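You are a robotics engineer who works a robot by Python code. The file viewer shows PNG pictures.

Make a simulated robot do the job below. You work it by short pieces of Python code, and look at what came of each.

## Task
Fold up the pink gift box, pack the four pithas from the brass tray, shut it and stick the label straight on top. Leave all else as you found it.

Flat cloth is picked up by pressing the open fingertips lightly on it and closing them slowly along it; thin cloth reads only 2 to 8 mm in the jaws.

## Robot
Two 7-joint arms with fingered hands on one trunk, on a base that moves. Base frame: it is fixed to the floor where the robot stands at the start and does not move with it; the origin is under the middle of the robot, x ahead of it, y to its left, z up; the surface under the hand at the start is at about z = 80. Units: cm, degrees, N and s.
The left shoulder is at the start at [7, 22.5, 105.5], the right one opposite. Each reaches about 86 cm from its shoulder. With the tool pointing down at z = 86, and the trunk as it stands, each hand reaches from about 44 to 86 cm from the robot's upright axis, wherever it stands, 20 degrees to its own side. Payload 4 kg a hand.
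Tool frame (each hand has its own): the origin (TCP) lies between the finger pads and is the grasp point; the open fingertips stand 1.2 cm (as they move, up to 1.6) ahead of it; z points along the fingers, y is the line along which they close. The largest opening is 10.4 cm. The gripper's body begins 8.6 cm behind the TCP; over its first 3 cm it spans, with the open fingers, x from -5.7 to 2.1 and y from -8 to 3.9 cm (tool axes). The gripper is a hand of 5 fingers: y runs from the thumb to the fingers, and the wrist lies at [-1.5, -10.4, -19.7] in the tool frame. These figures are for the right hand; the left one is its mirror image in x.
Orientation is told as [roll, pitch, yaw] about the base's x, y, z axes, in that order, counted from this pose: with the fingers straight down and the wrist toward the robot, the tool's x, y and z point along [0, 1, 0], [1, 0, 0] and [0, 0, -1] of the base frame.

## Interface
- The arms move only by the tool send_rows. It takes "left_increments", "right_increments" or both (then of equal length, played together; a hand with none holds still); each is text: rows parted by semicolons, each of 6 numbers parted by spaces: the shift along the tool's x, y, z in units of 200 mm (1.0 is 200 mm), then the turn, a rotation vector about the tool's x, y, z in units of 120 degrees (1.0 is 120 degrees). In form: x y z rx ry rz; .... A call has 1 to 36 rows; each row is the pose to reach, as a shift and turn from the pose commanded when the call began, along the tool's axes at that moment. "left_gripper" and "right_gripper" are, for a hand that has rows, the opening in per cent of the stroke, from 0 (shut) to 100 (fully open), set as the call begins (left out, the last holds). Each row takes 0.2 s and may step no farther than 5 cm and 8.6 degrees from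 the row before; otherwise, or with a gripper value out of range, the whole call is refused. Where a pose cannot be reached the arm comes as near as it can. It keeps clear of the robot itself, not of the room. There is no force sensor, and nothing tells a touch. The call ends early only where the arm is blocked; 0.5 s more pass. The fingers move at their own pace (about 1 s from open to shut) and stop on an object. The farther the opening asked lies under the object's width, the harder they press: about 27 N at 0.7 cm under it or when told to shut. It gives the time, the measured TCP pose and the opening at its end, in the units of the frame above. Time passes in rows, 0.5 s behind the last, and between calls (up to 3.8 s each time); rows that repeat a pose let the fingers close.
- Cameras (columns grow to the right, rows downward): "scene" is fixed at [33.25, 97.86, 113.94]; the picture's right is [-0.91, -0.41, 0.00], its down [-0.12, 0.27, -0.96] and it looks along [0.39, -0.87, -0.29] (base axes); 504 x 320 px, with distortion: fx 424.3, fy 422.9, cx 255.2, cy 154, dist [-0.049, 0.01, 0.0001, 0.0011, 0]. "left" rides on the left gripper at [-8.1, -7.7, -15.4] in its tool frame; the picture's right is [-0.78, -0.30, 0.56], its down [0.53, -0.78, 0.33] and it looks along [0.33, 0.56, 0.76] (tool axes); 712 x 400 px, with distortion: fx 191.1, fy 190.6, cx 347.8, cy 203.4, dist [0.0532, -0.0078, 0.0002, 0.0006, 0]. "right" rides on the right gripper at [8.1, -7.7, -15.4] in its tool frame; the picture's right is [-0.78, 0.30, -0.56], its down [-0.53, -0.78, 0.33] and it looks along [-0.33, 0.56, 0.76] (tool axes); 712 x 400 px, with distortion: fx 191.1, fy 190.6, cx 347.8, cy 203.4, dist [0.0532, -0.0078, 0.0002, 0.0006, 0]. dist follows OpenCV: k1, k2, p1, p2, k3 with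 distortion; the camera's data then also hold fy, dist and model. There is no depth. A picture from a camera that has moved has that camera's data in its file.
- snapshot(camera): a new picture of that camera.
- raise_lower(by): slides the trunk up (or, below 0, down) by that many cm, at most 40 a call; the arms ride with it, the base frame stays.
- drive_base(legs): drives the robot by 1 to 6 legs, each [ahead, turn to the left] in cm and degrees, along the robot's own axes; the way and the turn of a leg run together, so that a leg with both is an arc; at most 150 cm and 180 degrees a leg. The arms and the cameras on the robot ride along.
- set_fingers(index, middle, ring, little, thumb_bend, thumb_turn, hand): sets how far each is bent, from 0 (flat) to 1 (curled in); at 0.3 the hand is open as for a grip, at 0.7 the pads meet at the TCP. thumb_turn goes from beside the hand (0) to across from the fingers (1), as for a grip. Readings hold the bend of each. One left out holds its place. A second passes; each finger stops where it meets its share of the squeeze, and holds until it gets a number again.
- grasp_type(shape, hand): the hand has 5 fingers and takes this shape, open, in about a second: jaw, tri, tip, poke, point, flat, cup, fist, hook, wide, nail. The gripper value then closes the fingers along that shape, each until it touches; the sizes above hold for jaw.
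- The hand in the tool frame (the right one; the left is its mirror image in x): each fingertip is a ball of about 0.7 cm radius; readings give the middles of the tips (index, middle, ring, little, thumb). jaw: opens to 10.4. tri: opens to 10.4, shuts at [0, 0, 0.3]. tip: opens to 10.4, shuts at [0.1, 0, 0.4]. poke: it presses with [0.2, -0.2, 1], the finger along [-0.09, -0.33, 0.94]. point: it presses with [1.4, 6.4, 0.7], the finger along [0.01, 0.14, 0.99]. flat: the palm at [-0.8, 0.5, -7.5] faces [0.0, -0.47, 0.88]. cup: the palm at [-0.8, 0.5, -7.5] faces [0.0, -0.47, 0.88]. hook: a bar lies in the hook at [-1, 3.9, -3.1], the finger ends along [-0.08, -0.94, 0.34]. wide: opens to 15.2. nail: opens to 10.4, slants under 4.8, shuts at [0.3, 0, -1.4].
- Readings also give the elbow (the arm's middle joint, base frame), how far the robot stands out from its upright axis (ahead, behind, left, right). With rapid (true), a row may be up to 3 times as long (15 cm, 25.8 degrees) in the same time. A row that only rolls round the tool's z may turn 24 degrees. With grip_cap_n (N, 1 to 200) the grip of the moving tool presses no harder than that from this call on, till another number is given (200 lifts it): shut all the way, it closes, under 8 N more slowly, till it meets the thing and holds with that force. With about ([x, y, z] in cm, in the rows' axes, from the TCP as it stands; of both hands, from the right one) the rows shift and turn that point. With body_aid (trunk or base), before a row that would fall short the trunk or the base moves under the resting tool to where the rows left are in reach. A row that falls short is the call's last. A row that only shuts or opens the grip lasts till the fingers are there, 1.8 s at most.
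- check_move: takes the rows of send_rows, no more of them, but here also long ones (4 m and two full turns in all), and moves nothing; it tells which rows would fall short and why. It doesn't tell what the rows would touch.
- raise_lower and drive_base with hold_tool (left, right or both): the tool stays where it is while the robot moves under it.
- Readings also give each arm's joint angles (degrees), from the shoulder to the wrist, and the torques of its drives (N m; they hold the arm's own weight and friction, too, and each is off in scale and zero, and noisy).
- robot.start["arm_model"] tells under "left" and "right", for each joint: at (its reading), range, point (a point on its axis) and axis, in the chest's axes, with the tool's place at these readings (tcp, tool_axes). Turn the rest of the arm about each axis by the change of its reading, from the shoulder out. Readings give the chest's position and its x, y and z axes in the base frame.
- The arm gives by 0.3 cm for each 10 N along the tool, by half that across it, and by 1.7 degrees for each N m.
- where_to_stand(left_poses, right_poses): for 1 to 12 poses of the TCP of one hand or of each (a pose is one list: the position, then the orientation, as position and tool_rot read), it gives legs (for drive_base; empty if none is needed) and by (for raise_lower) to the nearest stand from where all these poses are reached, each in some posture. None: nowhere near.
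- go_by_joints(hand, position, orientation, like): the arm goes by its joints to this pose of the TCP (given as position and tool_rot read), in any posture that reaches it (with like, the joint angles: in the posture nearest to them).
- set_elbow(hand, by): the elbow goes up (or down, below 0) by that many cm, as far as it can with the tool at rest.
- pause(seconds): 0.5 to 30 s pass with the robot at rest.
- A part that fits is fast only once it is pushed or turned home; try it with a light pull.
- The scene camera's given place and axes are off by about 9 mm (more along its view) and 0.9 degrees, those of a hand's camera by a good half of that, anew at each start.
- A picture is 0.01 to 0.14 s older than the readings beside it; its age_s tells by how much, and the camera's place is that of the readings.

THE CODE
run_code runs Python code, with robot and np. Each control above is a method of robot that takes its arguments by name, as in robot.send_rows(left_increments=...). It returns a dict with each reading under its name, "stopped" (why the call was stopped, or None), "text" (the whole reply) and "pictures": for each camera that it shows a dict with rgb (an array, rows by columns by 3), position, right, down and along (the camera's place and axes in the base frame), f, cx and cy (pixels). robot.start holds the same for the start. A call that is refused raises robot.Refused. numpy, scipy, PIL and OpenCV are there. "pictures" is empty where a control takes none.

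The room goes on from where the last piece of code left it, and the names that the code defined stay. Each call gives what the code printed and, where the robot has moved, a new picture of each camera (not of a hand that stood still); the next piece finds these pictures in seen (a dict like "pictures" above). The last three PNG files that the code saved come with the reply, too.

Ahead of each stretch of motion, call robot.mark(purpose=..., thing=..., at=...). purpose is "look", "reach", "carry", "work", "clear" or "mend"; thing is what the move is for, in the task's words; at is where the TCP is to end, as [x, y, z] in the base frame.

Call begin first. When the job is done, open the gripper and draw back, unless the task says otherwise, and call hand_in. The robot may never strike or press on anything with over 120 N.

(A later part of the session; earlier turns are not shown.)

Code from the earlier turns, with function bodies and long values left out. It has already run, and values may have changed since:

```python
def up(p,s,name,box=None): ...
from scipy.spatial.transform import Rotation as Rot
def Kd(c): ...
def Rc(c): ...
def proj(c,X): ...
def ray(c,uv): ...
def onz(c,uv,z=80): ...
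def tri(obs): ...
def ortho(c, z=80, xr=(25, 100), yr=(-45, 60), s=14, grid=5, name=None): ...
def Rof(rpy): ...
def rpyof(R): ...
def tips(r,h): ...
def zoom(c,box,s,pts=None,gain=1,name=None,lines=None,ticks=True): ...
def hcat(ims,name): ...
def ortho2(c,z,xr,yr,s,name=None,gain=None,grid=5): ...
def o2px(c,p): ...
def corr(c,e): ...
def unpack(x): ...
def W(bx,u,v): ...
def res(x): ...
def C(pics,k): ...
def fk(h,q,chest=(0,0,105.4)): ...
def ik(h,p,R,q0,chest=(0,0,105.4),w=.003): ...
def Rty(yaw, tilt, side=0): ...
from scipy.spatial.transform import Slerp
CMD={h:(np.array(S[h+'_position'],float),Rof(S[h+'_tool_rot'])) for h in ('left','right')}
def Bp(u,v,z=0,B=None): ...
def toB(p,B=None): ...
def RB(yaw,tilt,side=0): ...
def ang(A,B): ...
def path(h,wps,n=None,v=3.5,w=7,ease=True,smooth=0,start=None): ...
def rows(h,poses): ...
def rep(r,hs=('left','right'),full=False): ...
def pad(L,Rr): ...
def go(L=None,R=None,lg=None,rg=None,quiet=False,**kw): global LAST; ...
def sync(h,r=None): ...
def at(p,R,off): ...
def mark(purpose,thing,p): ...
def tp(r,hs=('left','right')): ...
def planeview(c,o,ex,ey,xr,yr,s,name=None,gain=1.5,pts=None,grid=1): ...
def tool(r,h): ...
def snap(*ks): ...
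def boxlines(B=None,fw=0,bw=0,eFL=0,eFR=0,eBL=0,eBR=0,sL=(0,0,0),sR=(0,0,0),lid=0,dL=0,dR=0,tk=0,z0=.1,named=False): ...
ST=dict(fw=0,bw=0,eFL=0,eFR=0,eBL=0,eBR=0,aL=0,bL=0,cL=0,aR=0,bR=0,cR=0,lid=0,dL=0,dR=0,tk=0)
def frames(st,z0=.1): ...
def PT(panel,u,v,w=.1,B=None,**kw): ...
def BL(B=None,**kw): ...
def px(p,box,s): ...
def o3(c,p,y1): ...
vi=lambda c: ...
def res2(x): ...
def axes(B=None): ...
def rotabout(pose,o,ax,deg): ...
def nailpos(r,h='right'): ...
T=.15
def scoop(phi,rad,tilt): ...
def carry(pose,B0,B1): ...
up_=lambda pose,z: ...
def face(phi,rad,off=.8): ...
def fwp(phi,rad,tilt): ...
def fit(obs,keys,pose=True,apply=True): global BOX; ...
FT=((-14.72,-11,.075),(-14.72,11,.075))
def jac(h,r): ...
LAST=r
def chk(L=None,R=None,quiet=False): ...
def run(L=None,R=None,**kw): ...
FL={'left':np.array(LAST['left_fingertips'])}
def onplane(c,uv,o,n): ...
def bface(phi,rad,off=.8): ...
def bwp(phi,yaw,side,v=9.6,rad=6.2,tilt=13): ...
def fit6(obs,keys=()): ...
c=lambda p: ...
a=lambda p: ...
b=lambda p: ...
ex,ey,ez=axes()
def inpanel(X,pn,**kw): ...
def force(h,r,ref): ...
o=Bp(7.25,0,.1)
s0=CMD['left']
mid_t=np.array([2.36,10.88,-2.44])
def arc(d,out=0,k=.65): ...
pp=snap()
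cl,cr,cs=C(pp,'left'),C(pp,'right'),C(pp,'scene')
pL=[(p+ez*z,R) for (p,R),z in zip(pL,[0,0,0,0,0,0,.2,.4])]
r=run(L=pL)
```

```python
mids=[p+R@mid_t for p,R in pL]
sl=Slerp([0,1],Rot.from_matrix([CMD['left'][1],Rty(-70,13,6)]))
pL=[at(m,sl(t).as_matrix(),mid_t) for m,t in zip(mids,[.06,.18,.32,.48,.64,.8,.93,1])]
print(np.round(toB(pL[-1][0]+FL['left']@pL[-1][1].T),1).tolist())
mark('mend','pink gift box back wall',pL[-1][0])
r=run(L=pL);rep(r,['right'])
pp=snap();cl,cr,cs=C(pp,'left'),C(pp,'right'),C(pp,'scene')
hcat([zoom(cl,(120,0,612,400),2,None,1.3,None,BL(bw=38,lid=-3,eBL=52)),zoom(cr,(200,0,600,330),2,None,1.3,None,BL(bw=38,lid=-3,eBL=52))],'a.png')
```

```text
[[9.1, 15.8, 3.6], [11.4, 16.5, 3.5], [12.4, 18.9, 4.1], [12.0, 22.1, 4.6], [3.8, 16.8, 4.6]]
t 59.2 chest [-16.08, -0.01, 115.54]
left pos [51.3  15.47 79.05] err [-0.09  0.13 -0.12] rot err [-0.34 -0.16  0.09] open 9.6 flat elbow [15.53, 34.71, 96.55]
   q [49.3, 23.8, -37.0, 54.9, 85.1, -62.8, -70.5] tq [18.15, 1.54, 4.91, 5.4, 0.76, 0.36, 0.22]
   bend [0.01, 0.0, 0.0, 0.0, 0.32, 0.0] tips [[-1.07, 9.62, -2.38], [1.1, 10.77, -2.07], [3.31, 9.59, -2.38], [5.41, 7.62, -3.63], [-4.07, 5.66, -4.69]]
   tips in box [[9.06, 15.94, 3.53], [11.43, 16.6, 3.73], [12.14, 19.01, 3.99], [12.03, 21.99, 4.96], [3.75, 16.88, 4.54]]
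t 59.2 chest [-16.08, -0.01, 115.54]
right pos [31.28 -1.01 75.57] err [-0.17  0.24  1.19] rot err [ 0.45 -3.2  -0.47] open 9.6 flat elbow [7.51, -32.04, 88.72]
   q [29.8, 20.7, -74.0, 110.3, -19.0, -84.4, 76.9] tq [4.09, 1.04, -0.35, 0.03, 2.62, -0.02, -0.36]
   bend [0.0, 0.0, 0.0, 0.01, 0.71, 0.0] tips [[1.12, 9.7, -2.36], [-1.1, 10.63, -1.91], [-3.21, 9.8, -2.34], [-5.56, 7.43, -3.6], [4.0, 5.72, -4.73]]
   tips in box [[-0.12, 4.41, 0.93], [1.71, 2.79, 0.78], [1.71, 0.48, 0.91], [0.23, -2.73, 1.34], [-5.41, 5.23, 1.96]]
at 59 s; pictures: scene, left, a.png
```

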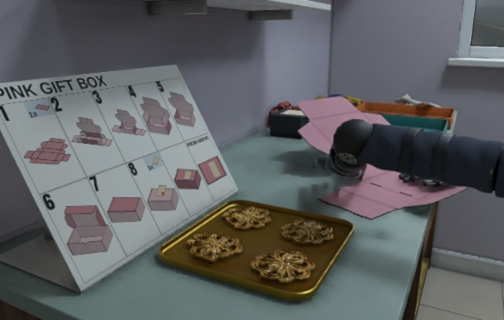

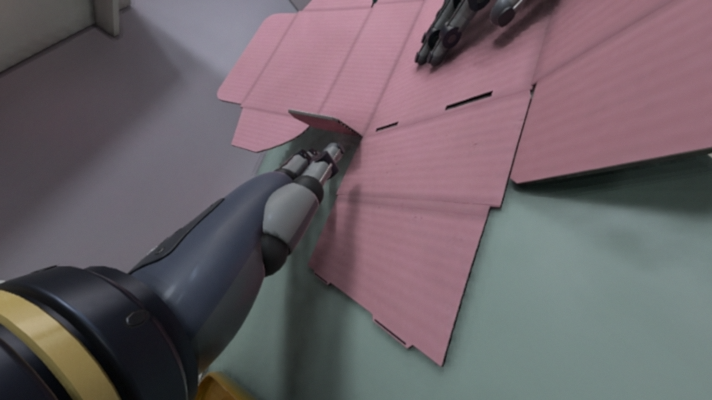

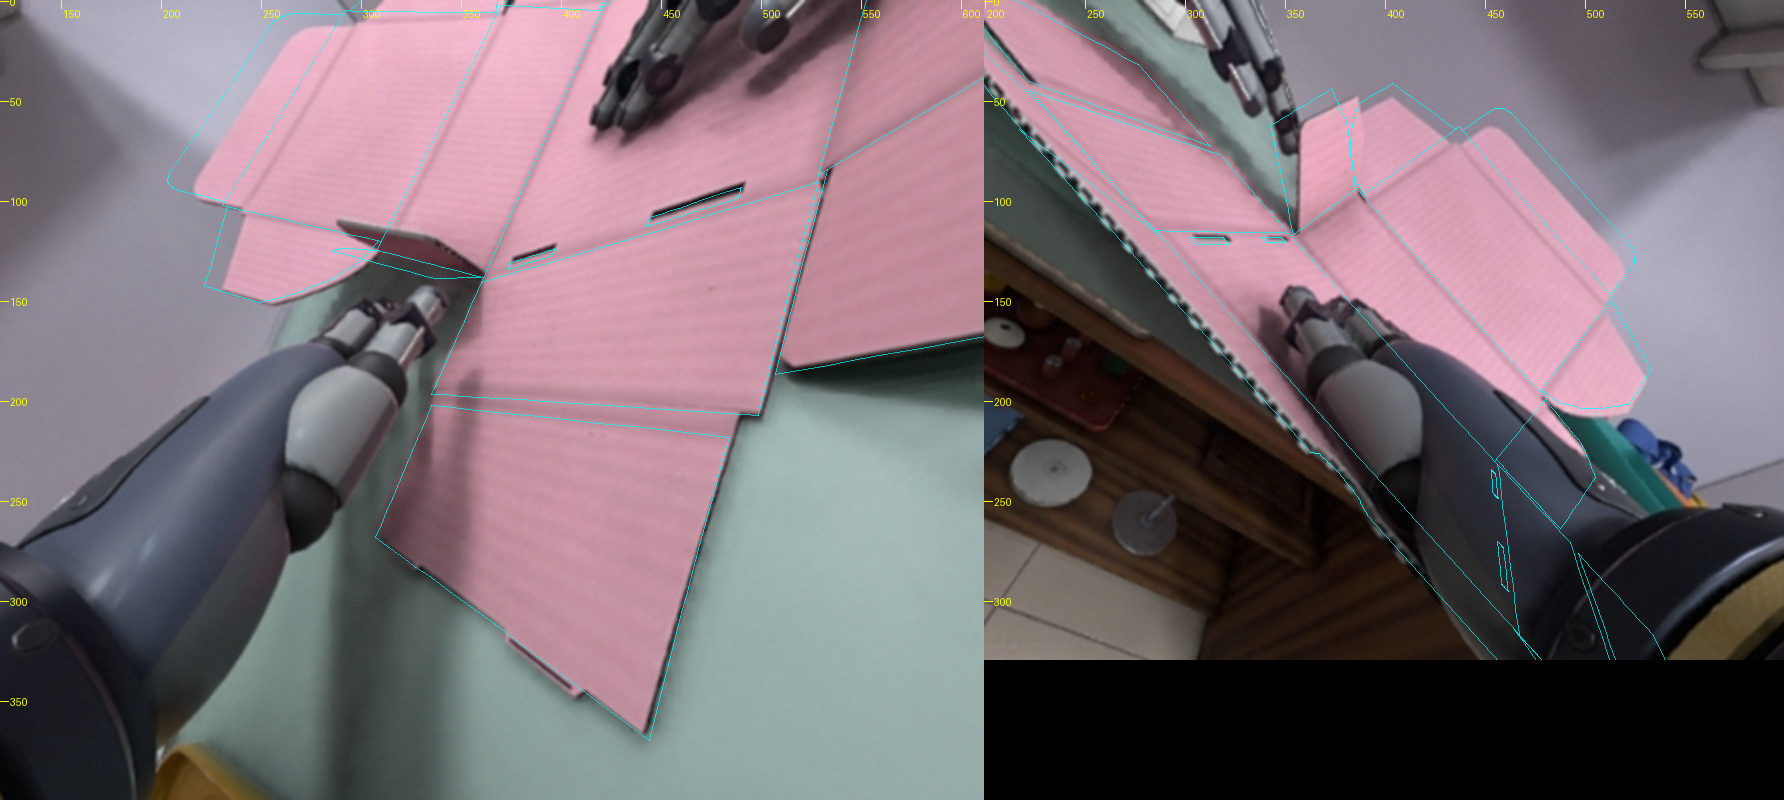

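```python
a=lambda p:px(p,(120,0),2);b=lambda p:px((p[0]-984,p[1]),(200,0),2)
ST.update(bw=36,lid=-6,eBL=68)
fit([(cl,'lid',(28.8,10.5),a((243,212))),(cl,'eBL',(12.95,18.05),a((338,221))),(cr,'eBL',(12.95,18.05),b((1357,96))),(cr,'lid',(28.8,10.5),b((1457,143))),(cr,'bw',(14.76,10.6),b((1360,193))),(cr,'bw',(14.76,-10.6),b((1545,397))),(cl,'base',(6.6,27.17,T),a((375,537))),(cl,'base',(-6.6,27.17,T),a((646,732))),(cl,'base',(-3.8,10.85,.08),a((698,201))),(cr,'base',(-3.8,11.1,T),b((1213,237)))],['bw','lid','eBL'])
pa=pp
r=robot.pause(seconds=12);LAST=r
pp=snap()
d=np.abs(pp['right']['rgb'].astype(int)-pa['right']['rgb']).sum(2)
hcat([zoom(pa['right'],(330,20,560,230),3.5),zoom(pp['right'],(330,20,560,230),3.5)],'a.png')
```

```text
box [ 37.72  -4.18  79.92 -25.15] {'bw': 37.1, 'lid': -6.3, 'eBL': 62.2} res [2.1, 0.7, 3.9, 1.6, 4.2, 0.9, 2.9, 0.3, 1.1, 2.5]
at 71 s; pictures: scene, right, a.png
```

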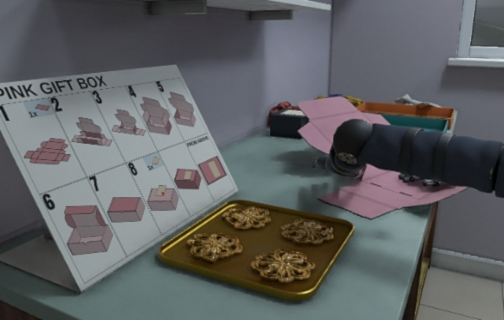

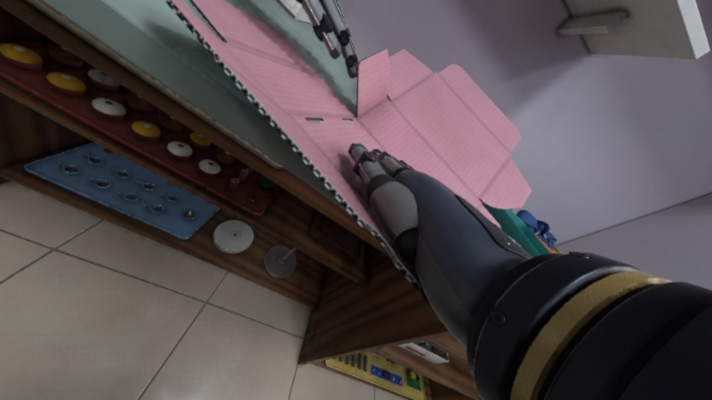

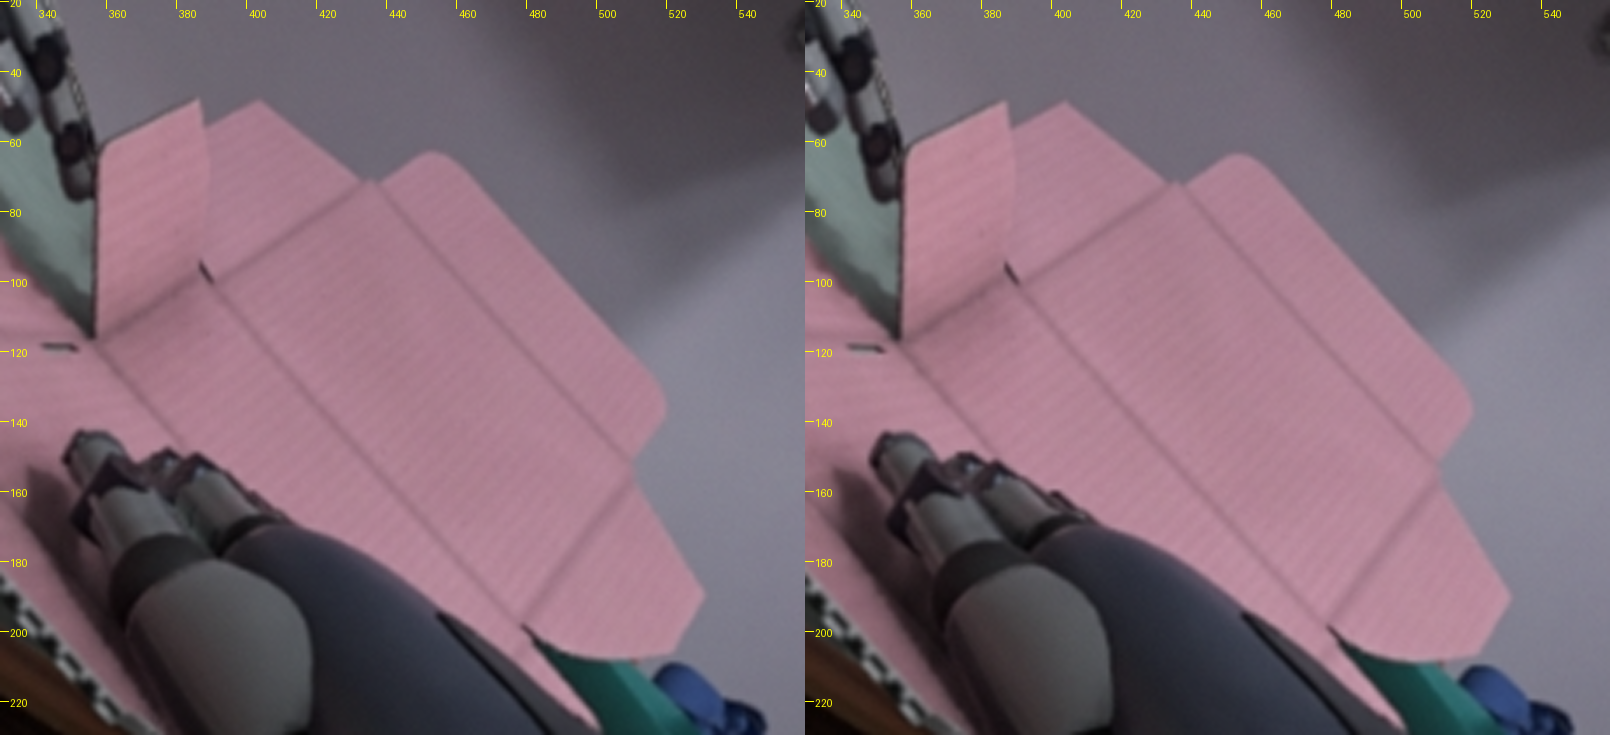

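```python
BOX=np.array([37.9,-4.15,79.92,-24.7]);ST.update(fw=43);ex,ey,ez=axes()
Rp=RB(0,42)
pin=PT('fw',-13.2,3.8,.075);dirw=Rp[:,2]
pre=(pin-dirw*4.2,Rp)
pR=path('right',[up_(CMD['right'],5.5),pre],v=2,w=5,smooth=.6)
LM=FL['left'][1]
wl=at([23,31,89],Rty(-5,30),LM)
pL=path('left',[at([50,14,90],Rty(-60,16,3),LM),at([36,26,91],Rty(-30,24),LM),wl],v=3.3,smooth=1)
print(len(pL),len(pR))
n=max(len(pL),len(pR));pR=path('right',[up_(CMD['right'],5.5),pre],n=n,v=2,w=5,smooth=.6)
mark('reach','pink gift box front wall',pre[0])
r=run(pL,pR,quiet=True)
r=robot.grasp_type(shape='jaw',hand='right');LAST=r;rep(r)
pp=snap();cl,cr,cs=C(pp,'left'),C(pp,'right'),C(pp,'scene')
hcat([zoom(cr,(60,0,560,400),2,None,1.3,None,BL()),zoom(cs,(290,80,504,250),4,None,1.3,None,BL())],'a.png')
```

```text
15 12
t 75.7 chest [-15.87, 0.04, 115.5]
left pos [14.54 30.79 82.02] err [-0.13  0.   -0.06] rot err [ 0.17 -0.01  0.2 ] open 9.6 flat elbow [-34.71, 35.0, 99.45]
   q [-61.4, 21.0, 21.6, 141.7, 31.5, -16.4, -2.9] tq [-5.36, 2.29, 2.41, 6.99, 0.01, 1.08, 0.24]
   bend [0.01, 0.0, 0.0, 0.0, 0.32, 0.0] tips [[-1.07, 9.62, -2.38], [1.1, 10.77, -2.07], [3.23, 9.71, -2.36], [5.41, 7.62, -3.63], [-4.07, 5.66, -4.69]]
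   tips in box [[-28.74, 23.39, 8.97], [-28.39, 25.82, 9.28], [-30.12, 27.46, 9.01], [-33.16, 28.68, 9.07], [-32.03, 19.01, 8.98]]
right pos [26.17  5.3  87.29] err [-0.21 -0.03  0.11] rot err [0.22 0.12 0.03] open 10.01 jaw elbow [4.99, -16.72, 86.07]
   q [24.2, -6.3, -80.2, 101.8, -62.6, -115.4, 72.6] tq [7.83, -6.47, 1.86, 5.03, -0.91, 0.46, -0.2]
   bend [0.29, 0.28, 0.25, 0.25, 0.32, 0.89] tips [[0.57, 5.91, 0.2], [-1.08, 6.16, 0.42], [-2.73, 6.68, -0.23], [-4.32, 5.96, -2.1], [1.08, -5.24, 0.43]]
   tips in box [[-10.07, 4.25, 11.16], [-9.73, 2.6, 11.16], [-9.78, 0.94, 11.99], [-11.56, -0.65, 12.9], [-18.23, 4.77, 3.56]]
at 76 s; pictures: scene, right, left, a.png
```

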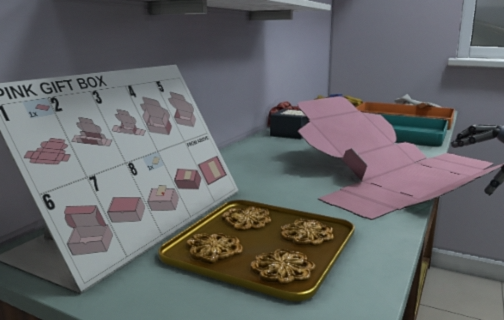

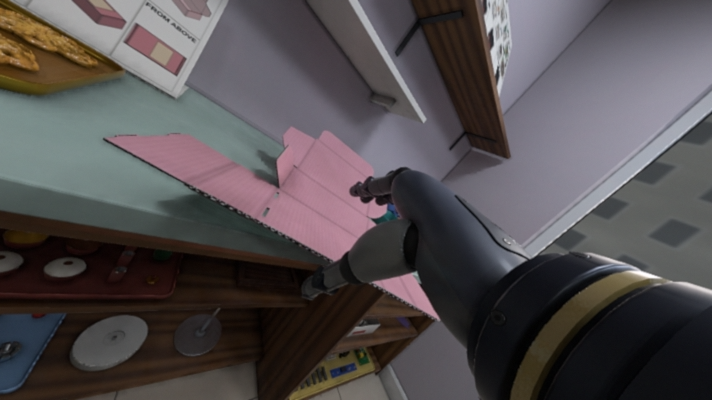

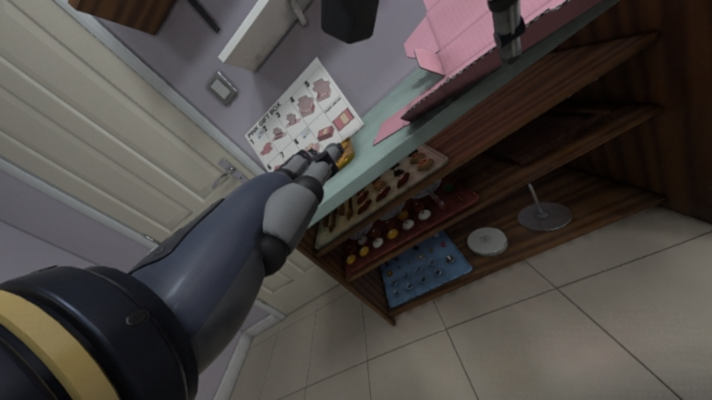

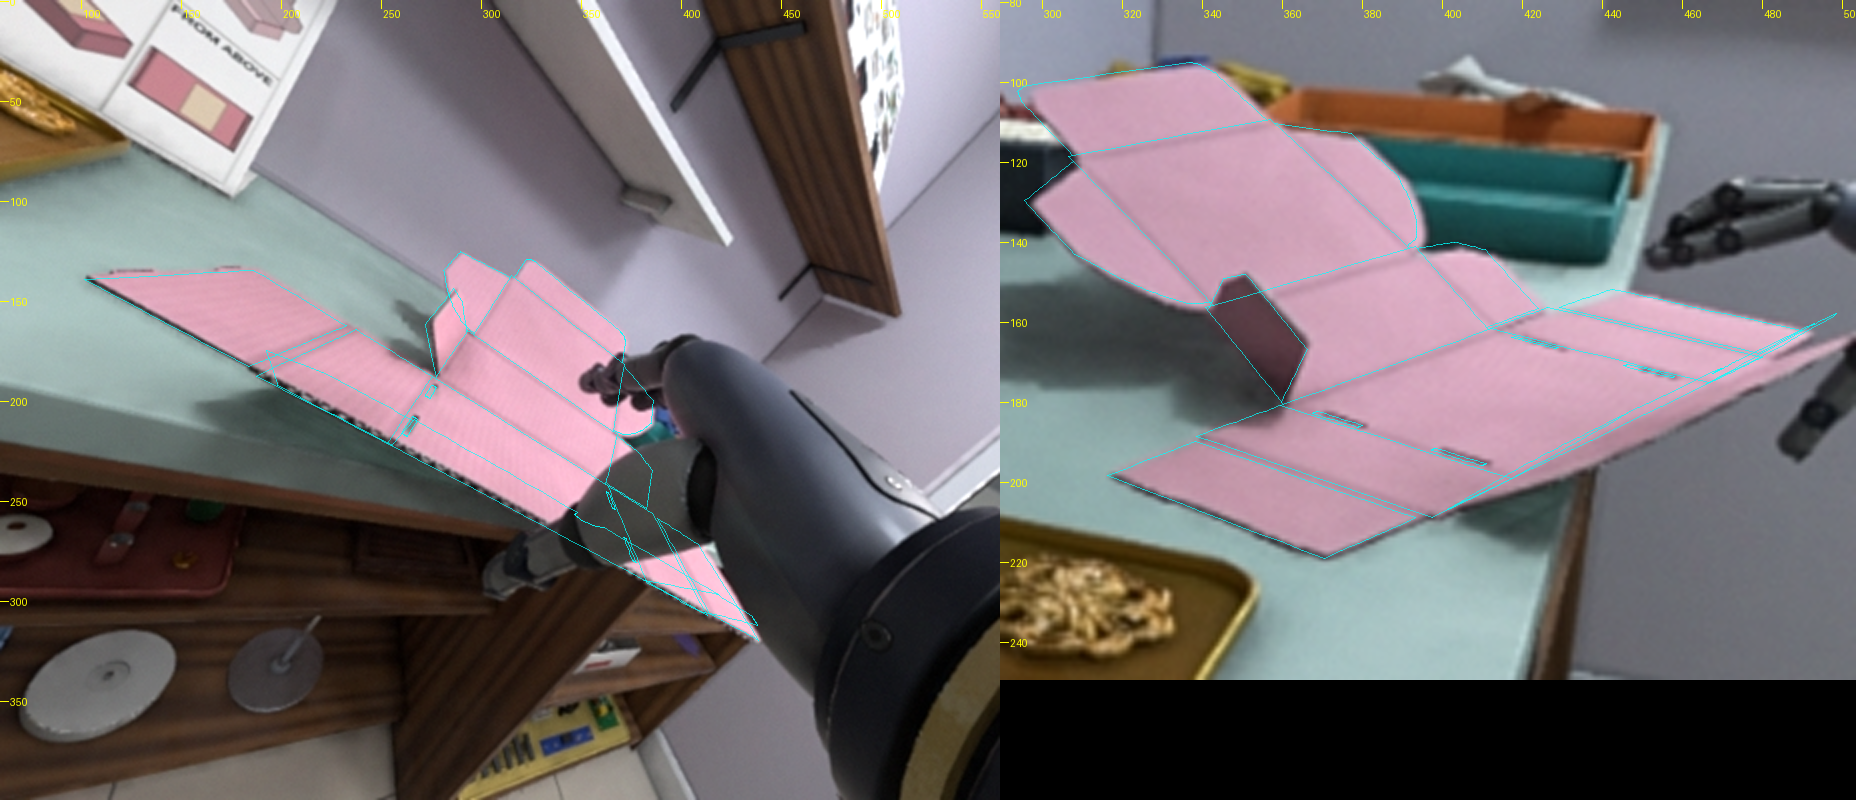

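```python
b=lambda p:px(p,(60,0),2);c=lambda p:px((p[0]-1000,p[1]),(290,80),4)
fit([(cr,'fw',FT,b((410,449))),(cr,'fw',FT,b((545,522))),(cr,'base',(-6.6,27.17,T),b((88,277))),(cr,'base',(6.6,27.17,T),b((249,268))),(cs,'base',(6.6,27.17,T),c((1113,475))),(cs,'base',(-6.6,27.17,T),c((1325,557))),(cs,'base',(3.8,11,T),c((1342,419))),(cs,'base',(-3.8,11,T),c((1461,457))),(cs,'base',(3.8,-11,T),c((1541,343))),(cs,'base',(-3.8,-11,T),c((1654,372)))],['fw'])
ex,ey,ez=axes()
Rp=RB(0,46)
pin=PT('fw',-12.9,1.9,.075)-Rp[:,2]*.2;print(toB(pin))
g=(pin,Rp)
pR=path('right',[g],n=4)
B1=np.array([43.7,2,79.92,88.15])
def blend(t): 
    B=BOX+(B1-BOX)*t;B[0]=BOX[0]+(B1[0]-BOX[0])*min(1,t*1.6);return B
n=17;wt=np.ones(n);wt[0]=.4;wt[-1]=.3;wt[-2]=.7;ts=np.cumsum(wt)/wt.sum()
pT=[carry(g,BOX,blend(t)) for t in ts]
chk(R=pR+pT)
q=np.array(LAST['right_joint angles'])
for p,R in (pR+pT)[::4]+[pT[-1]]:
    q,e=ik('right',p,R,q,np.array(LAST['chest position']));print(np.round(q),round(e,2),fk('right',q,np.array(LAST['chest position']))[2][[3,5]].round(0).tolist())
```

```text
box [ 37.69  -4.14  79.92 -25.08] {'fw': 33.7} res [0.0, 0.0, 2.0, 3.5, 0.9, 0.1, 0.5, 0.1, 0.4, 0.2]
[-12.11   1.9    3.35]
21 rows: every row is in reach
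[  24.   -5.  -80.  101.  -63. -114.   74.] 0.0 [[5.0, -18.0, 86.0], [7.0, 12.0, 94.0]]
[  23.    2.  -82.  101.  -63. -109.   80.] 0.0 [[4.0, -22.0, 85.0], [7.0, 9.0, 89.0]]
[ 29.  30. -87. 122. -52. -82.  86.] 0.0 [[6.0, -37.0, 90.0], [7.0, -6.0, 89.0]]
[ 40.  54. -86. 119. -56. -35. 108.] 0.0 [[5.0, -48.0, 99.0], [16.0, -21.0, 89.0]]
[ 32.  48. -54.  93. -31.  30.  81.] 0.01 [[4.0, -46.0, 96.0], [30.0, -30.0, 89.0]]
[ 49.  34. -60.  57. -33.  69.  78.] 0.0 [[13.0, -39.0, 98.0], [42.0, -32.0, 89.0]]
[ 49.  34. -60.  57. -33.  69.  78.] 0.0 [[13.0, -39.0, 98.0], [42.0, -32.0, 89.0]]
at 76 s; pictures: scene
```

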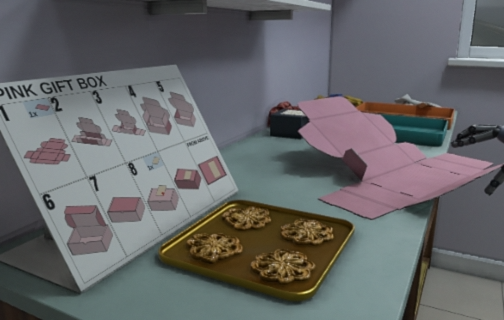

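```python
Rp=RB(0,44)
pin=PT('fw',-13.2,3.4,.075,fw=39)
g=(pin,Rp)
pR=path('right',[g],n=4)+[g]
mark('reach','pink gift box front wall',g[0])
r=run(R=pR,rg=0,grip_cap_n=20)
if r['right_opening']>.6: r=go(R=[g])
print('opening',r['right_opening'])
pp=snap('right','scene');zoom(C(pp,'right'),(200,100,480,330),4,tp(r,['right']),1.4,'a.png',BL(fw=39))
```

```text
t 77.2 chest [-15.87, 0.04, 115.5]
right pos [28.18  3.93 83.84] err [-0.18 -0.05  0.09] rot err [0.02 0.21 0.41] open 7.12 jaw elbow [4.57, -18.9, 85.24]
   q [23.2, -3.0, -79.5, 97.1, -62.1, -110.5, 79.0] tq [8.09, -6.13, 1.78, 4.93, -0.94, 0.38, -0.17]
   bend [0.34, 0.47, 0.43, 0.47, 0.46, 0.99] tips [[0.57, 5.2, 0.47], [-1.08, 3.76, 0.38], [-2.68, 4.23, 0.06], [-4.2, 3.8, -1.06], [-0.01, -3.82, 0.37]]
   tips in box [[-7.95, 3.88, 7.18], [-9.04, 2.22, 6.25], [-8.91, 0.62, 6.81], [-9.99, -0.91, 7.32], [-14.53, 3.24, 1.01]]
t 78.0 chest [-15.86, 0.05, 115.5]
right pos [28.18  3.94 83.85] err [-0.18 -0.04  0.1 ] rot err [0.02 0.21 0.41] open 5.92 jaw elbow [4.57, -18.9, 85.24]
   q [23.2, -3.0, -79.5, 97.2, -62.1, -110.5, 79.0] tq [7.87, -6.21, 1.76, 4.38, -0.98, 0.4, -0.14]
   bend [0.34, 0.56, 0.52, 0.44, 0.5, 1.0] tips [[0.57, 5.2, 0.47], [-1.08, 2.52, 0.37], [-2.69, 3.06, 0.01], [-4.27, 4.3, -1.21], [0.06, -3.11, 0.33]]
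   tips in box [[-7.96, 3.89, 7.19], [-9.95, 2.22, 5.41], [-9.8, 0.61, 6.04], [-9.74, -0.96, 7.78], [-14.05, 3.33, 1.54]]
opening 5.92
at 78 s; pictures: scene, right, a.png
```

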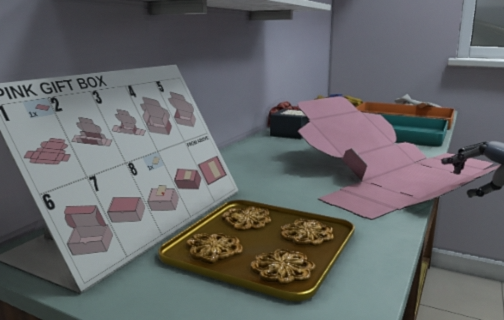

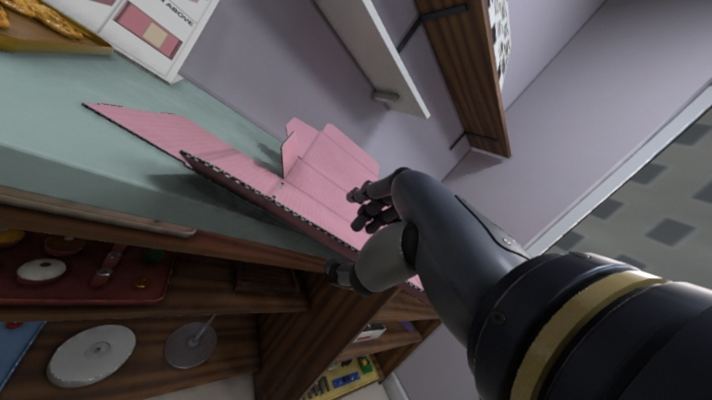

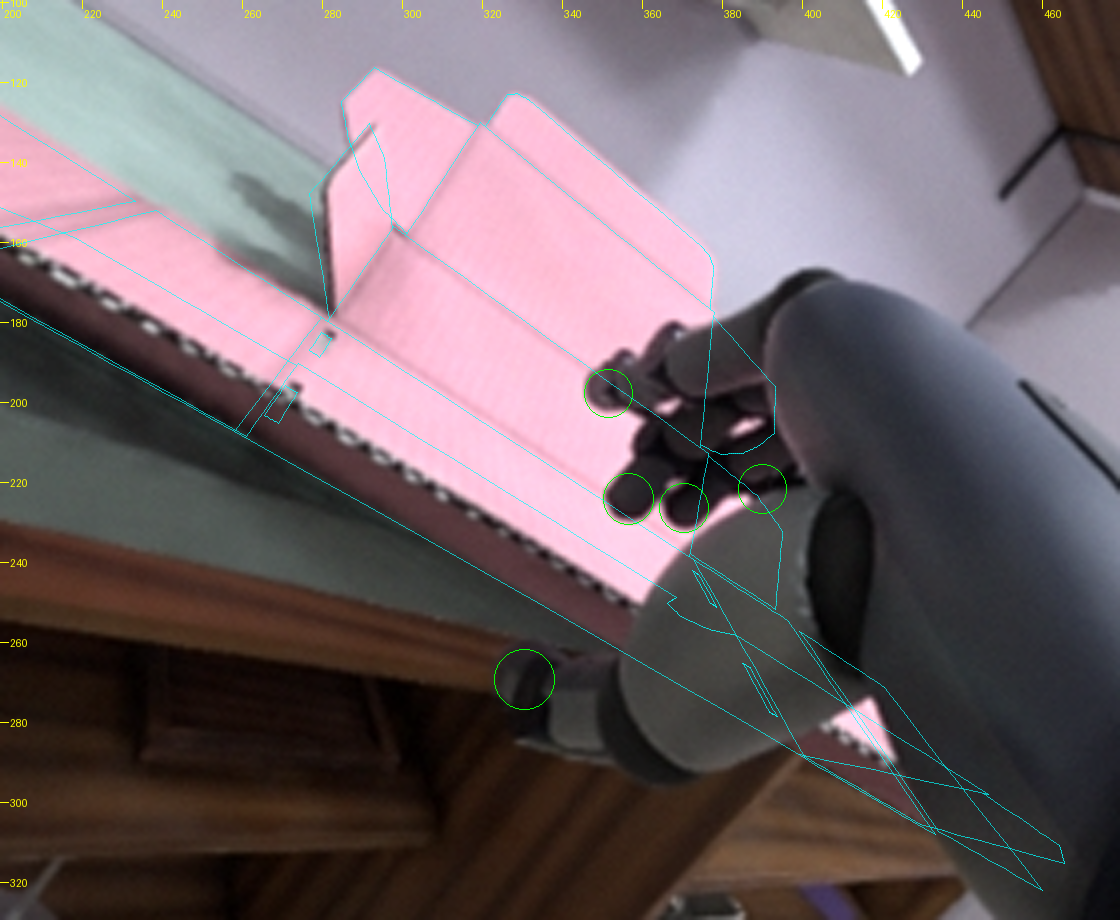

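```python
r=go(R=[g],rg=0,grip_cap_n=200)
print(r['text'][:400])
```

```text
t 80.7 chest [-15.88, 0.05, 115.51]
right pos [28.2   4.08 83.91] err [-0.16  0.1   0.16] rot err [-0.29  0.24  0.34] open 2.87 jaw elbow [4.57, -18.9, 85.24]
   q [23.3, -3.0, -79.7, 97.2, -62.2, -110.5, 78.7] tq [7.83, -5.51, 1.48, 4.47, -0.68, 0.3, 0.06]
   bend [0.46, 0.69, 0.57, 0.46, 0.65, 1.0] tips [[0.51, 3.27, 0.85], [-1.17, 0.74, 0.51], [-2.86, 2.53, -0.08], [-4.19, 4.04, -1.14], [0.04, -0.52, 0.12]]
   tips in box [[-9.13, 3.96, 5.64], [-11.18, 2.26, 4.14], [-10.29, 0.58, 5.82], [-9.93, -0.73, 7.64], [-12.37, 3.46, 3.54]]
time_s: 80.7
left_position: [14.53, 30.8, 82.01]
left_tool_rot: [0.2, -30.0, -4.9]
left_opening: 9.6
left_shape: flat
left_bend: [0.01, 0.0, 0.0, 0.0, 0.32, 0.0]
left_fingertips: [[-1.07, 9.62, -2.38], [1.1, 10.77, -2.07], [3.23, 9.71, -2.36], [5.41, 7.62, -3.63], [-4.07, 5.66, -4.69]]
left_joint angles: [-61.4, 21.0, 21.6, 141.7, 31.5, -16.4, -2.9]
left_joint torques: [-5.46, 1.88, 2.64, 6.74, -0
at 81 s; pictures: scene, right
```

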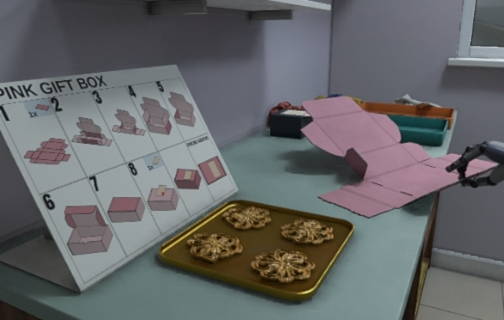

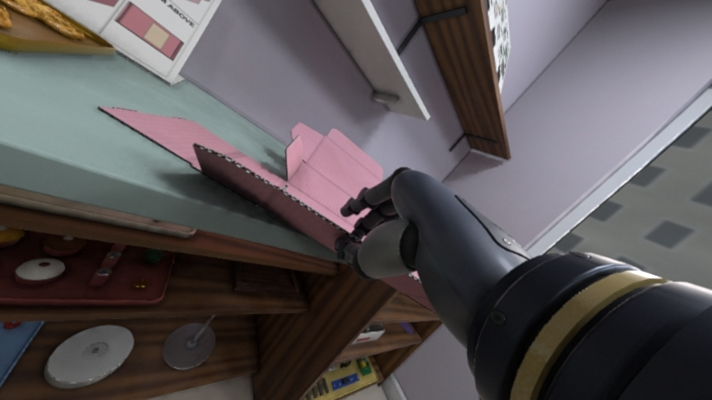

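```python
r=robot.pause(seconds=1.5);LAST=r;rep(r,['right'])
pp=snap();cl,cr,cs=C(pp,'left'),C(pp,'right'),C(pp,'scene')
hcat([zoom(cr,(290,150,440,300),6,tp(r,['right']),2.2),zoom(cs,(420,120,504,220),9,tp(r,['right']),1.8)],'a.png')
zoom(cl,(380,0,640,130),5,tp(r,['right']),1.8,'b.png')
```

```text
t 82.2 chest [-15.89, 0.04, 115.51]
right pos [28.18  4.03 83.91] err [-0.18  0.05  0.16] rot err [-0.29  0.24  0.34] open 2.83 jaw elbow [4.57, -18.9, 85.24]
   q [23.3, -3.0, -79.7, 97.2, -62.2, -110.6, 78.7] tq [6.85, -6.72, 1.67, 4.24, -0.51, 0.38, 0.15]
   bend [0.47, 0.7, 0.58, 0.46, 0.65, 1.0] tips [[0.51, 3.27, 0.85], [-1.1, 0.69, 0.46], [-2.66, 2.46, 0.0], [-4.19, 4.04, -1.14], [0.14, -0.53, 0.04]]
   tips in box [[-9.13, 3.9, 5.64], [-11.25, 2.27, 4.14], [-10.28, 0.73, 5.71], [-9.93, -0.79, 7.64], [-12.43, 3.5, 3.59]]
at 82 s; pictures: scene, a.png, b.png
```

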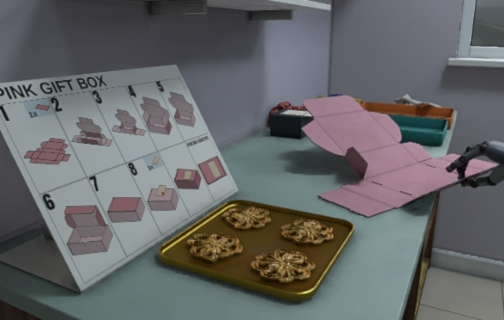

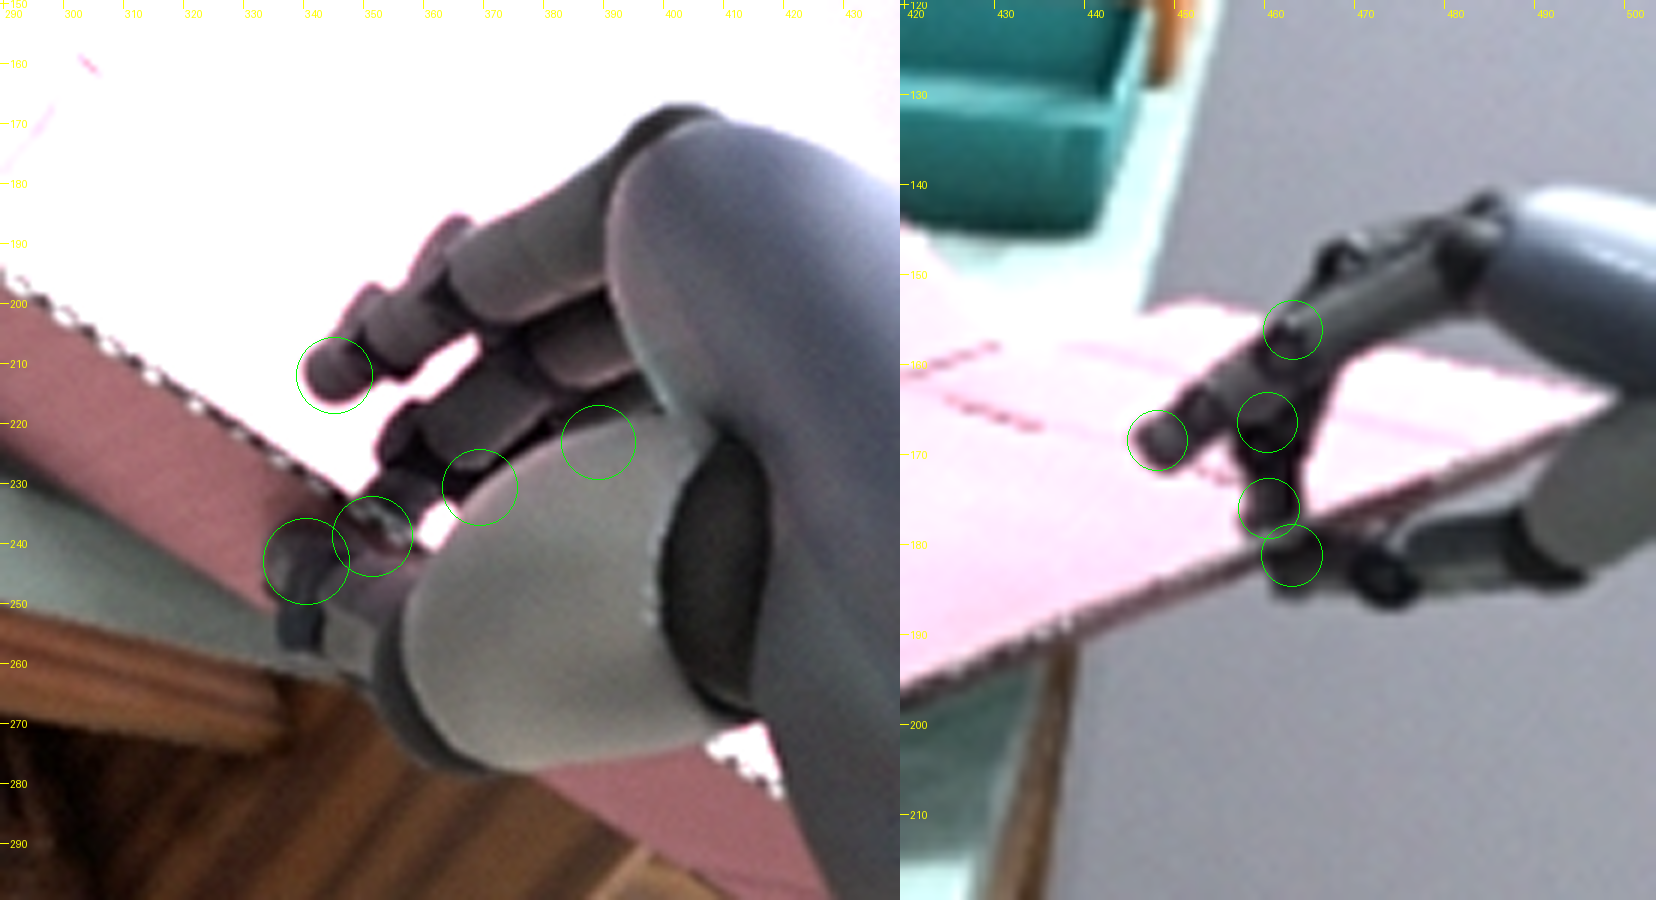

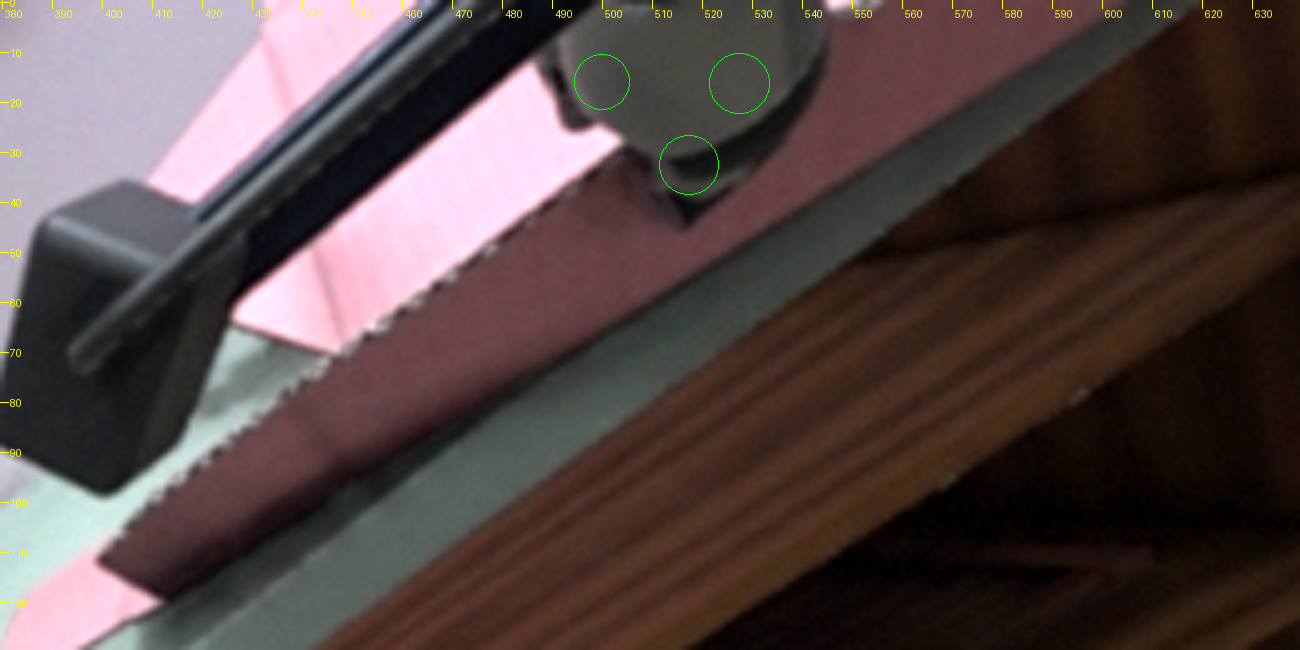

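```python
import inspect
P=snap('scene','left','right')
print(type(P), P.keys() if hasattr(P,'keys') else None)
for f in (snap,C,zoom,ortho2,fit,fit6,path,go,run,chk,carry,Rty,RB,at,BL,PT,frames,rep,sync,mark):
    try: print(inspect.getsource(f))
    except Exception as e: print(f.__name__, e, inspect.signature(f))
print(BOX,ST,CMD)
```

```text
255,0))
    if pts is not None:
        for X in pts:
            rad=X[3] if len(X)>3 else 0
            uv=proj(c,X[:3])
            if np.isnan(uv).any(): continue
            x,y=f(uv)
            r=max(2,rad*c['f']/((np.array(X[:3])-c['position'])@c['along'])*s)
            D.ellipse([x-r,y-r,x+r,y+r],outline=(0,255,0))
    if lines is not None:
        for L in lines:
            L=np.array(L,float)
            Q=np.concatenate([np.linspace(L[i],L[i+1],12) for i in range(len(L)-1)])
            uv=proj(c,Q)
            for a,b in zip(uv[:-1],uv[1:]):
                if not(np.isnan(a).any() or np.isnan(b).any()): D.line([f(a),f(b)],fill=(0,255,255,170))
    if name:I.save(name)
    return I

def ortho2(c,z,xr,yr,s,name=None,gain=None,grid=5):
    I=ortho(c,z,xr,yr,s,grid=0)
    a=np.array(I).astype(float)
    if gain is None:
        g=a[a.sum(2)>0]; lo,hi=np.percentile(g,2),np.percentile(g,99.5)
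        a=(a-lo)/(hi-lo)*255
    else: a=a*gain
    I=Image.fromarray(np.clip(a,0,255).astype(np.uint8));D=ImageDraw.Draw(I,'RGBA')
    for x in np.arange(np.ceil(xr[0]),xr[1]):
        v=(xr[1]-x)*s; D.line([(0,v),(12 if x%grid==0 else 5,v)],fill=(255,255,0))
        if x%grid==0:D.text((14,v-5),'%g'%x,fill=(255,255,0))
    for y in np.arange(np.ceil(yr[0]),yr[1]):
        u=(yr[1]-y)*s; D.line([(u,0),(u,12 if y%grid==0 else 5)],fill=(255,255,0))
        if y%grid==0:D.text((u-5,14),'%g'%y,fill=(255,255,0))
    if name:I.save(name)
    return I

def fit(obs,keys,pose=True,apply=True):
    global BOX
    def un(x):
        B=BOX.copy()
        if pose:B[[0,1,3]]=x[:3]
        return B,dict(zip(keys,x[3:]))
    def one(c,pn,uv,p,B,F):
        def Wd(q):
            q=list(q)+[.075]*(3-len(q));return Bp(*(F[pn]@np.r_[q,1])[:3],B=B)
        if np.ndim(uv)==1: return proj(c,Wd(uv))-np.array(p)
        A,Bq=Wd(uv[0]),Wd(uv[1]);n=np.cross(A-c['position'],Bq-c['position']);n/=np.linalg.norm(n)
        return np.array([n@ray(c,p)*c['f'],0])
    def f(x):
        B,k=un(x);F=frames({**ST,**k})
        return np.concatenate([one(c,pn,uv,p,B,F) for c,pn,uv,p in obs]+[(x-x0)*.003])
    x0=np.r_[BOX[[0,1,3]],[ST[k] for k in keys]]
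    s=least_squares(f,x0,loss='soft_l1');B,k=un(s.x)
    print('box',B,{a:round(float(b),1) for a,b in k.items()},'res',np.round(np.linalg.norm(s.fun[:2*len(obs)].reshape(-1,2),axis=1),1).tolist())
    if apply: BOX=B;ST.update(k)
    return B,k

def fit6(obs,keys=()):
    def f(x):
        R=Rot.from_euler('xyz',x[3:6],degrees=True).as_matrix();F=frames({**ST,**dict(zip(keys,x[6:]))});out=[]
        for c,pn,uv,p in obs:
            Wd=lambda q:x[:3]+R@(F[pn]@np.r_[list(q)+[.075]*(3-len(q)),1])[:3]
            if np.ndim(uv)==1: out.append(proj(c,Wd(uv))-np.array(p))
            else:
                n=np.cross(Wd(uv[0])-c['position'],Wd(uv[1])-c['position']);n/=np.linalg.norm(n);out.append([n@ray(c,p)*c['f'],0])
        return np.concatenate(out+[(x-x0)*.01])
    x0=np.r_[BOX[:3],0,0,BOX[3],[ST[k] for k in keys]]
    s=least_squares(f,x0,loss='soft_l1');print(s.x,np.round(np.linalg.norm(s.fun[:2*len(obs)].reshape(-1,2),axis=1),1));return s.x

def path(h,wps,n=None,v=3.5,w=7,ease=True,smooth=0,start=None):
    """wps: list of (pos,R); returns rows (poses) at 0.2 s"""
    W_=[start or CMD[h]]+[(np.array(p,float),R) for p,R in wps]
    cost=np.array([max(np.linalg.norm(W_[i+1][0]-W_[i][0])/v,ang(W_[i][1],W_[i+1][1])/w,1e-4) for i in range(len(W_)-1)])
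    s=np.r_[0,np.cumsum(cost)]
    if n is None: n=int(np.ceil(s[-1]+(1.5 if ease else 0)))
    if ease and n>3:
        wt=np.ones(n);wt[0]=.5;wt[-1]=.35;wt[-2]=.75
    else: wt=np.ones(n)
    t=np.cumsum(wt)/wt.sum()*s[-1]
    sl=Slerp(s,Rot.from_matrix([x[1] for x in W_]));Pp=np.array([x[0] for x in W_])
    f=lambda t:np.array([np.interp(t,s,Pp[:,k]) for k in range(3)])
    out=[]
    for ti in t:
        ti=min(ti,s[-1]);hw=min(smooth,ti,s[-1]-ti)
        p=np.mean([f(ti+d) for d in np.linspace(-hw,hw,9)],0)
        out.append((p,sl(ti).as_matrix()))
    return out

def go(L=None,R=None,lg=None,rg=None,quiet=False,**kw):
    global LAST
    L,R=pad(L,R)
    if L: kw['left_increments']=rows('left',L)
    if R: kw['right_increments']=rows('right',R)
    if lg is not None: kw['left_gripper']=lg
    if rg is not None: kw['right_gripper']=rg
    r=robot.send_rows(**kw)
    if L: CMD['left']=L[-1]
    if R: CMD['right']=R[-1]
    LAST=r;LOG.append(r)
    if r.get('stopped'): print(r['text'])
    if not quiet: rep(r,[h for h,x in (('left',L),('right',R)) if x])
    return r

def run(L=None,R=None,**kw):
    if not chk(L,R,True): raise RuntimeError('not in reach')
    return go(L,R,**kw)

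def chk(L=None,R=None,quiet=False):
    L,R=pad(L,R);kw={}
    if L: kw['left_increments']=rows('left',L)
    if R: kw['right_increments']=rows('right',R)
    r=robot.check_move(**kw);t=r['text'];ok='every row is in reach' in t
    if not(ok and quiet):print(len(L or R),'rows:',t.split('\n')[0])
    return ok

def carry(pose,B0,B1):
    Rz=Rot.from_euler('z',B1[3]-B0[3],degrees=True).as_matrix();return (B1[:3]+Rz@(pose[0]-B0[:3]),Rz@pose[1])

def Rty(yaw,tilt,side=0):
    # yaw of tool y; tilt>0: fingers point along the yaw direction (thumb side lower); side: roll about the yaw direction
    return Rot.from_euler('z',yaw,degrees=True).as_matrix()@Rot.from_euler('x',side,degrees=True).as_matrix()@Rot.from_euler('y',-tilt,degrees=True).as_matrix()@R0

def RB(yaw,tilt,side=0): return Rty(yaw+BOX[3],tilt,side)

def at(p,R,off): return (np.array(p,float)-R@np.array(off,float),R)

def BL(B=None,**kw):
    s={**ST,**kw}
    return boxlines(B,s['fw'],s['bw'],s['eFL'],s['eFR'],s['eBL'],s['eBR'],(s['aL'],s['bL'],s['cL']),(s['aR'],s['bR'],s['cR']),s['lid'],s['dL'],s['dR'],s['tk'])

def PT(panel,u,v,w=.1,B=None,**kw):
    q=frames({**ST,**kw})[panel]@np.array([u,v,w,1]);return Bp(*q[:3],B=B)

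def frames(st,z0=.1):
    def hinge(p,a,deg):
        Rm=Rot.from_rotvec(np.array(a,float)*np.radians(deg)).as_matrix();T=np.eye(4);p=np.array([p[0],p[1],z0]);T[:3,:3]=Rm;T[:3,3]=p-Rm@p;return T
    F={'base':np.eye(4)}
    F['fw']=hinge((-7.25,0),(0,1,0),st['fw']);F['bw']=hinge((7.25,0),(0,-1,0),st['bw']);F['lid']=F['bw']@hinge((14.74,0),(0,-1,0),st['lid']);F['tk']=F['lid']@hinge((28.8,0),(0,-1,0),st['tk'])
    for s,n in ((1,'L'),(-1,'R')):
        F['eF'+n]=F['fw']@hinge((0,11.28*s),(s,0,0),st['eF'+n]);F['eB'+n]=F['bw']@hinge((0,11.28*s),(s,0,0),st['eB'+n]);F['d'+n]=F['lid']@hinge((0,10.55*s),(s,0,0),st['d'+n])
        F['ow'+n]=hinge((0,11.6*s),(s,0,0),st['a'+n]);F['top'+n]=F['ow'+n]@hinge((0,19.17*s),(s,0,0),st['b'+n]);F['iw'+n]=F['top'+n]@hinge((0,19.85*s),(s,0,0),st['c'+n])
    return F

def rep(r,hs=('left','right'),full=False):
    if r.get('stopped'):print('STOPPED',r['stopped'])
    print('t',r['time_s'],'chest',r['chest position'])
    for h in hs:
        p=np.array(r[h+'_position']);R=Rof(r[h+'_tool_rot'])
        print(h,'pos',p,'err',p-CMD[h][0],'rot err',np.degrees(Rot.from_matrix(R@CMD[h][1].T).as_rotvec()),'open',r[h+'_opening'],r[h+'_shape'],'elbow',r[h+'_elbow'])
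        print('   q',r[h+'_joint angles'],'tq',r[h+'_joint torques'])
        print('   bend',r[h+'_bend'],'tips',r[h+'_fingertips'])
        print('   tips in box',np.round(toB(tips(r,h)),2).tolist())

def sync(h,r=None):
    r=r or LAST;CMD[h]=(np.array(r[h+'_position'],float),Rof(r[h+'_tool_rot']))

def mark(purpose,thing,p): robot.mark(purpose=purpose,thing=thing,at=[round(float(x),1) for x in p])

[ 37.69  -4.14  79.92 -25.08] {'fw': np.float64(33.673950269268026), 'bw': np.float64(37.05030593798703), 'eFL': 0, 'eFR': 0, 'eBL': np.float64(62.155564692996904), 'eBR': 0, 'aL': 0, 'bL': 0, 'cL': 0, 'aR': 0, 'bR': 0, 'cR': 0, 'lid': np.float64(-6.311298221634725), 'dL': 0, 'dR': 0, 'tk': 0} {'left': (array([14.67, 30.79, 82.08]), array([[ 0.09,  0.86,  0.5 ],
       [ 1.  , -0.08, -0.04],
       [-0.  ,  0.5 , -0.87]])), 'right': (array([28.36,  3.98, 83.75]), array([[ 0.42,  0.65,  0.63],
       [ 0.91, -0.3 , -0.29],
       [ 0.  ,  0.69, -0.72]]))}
at 82 s; pictures: none, as the robot has not moved
```

```python
cs,cl,cr=C(P,'scene'),C(P,'left'),C(P,'right')
zoom(cs,(0,0,504,320),3,lines=BL(),name='a.png')
zoom(cr,(0,0,712,400),2,lines=BL(),name='b.png')
zoom(cl,(0,0,712,400),2,lines=BL(),name='c.png')
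```

```text
at 82 s; pictures: a.png, b.png, c.png
```

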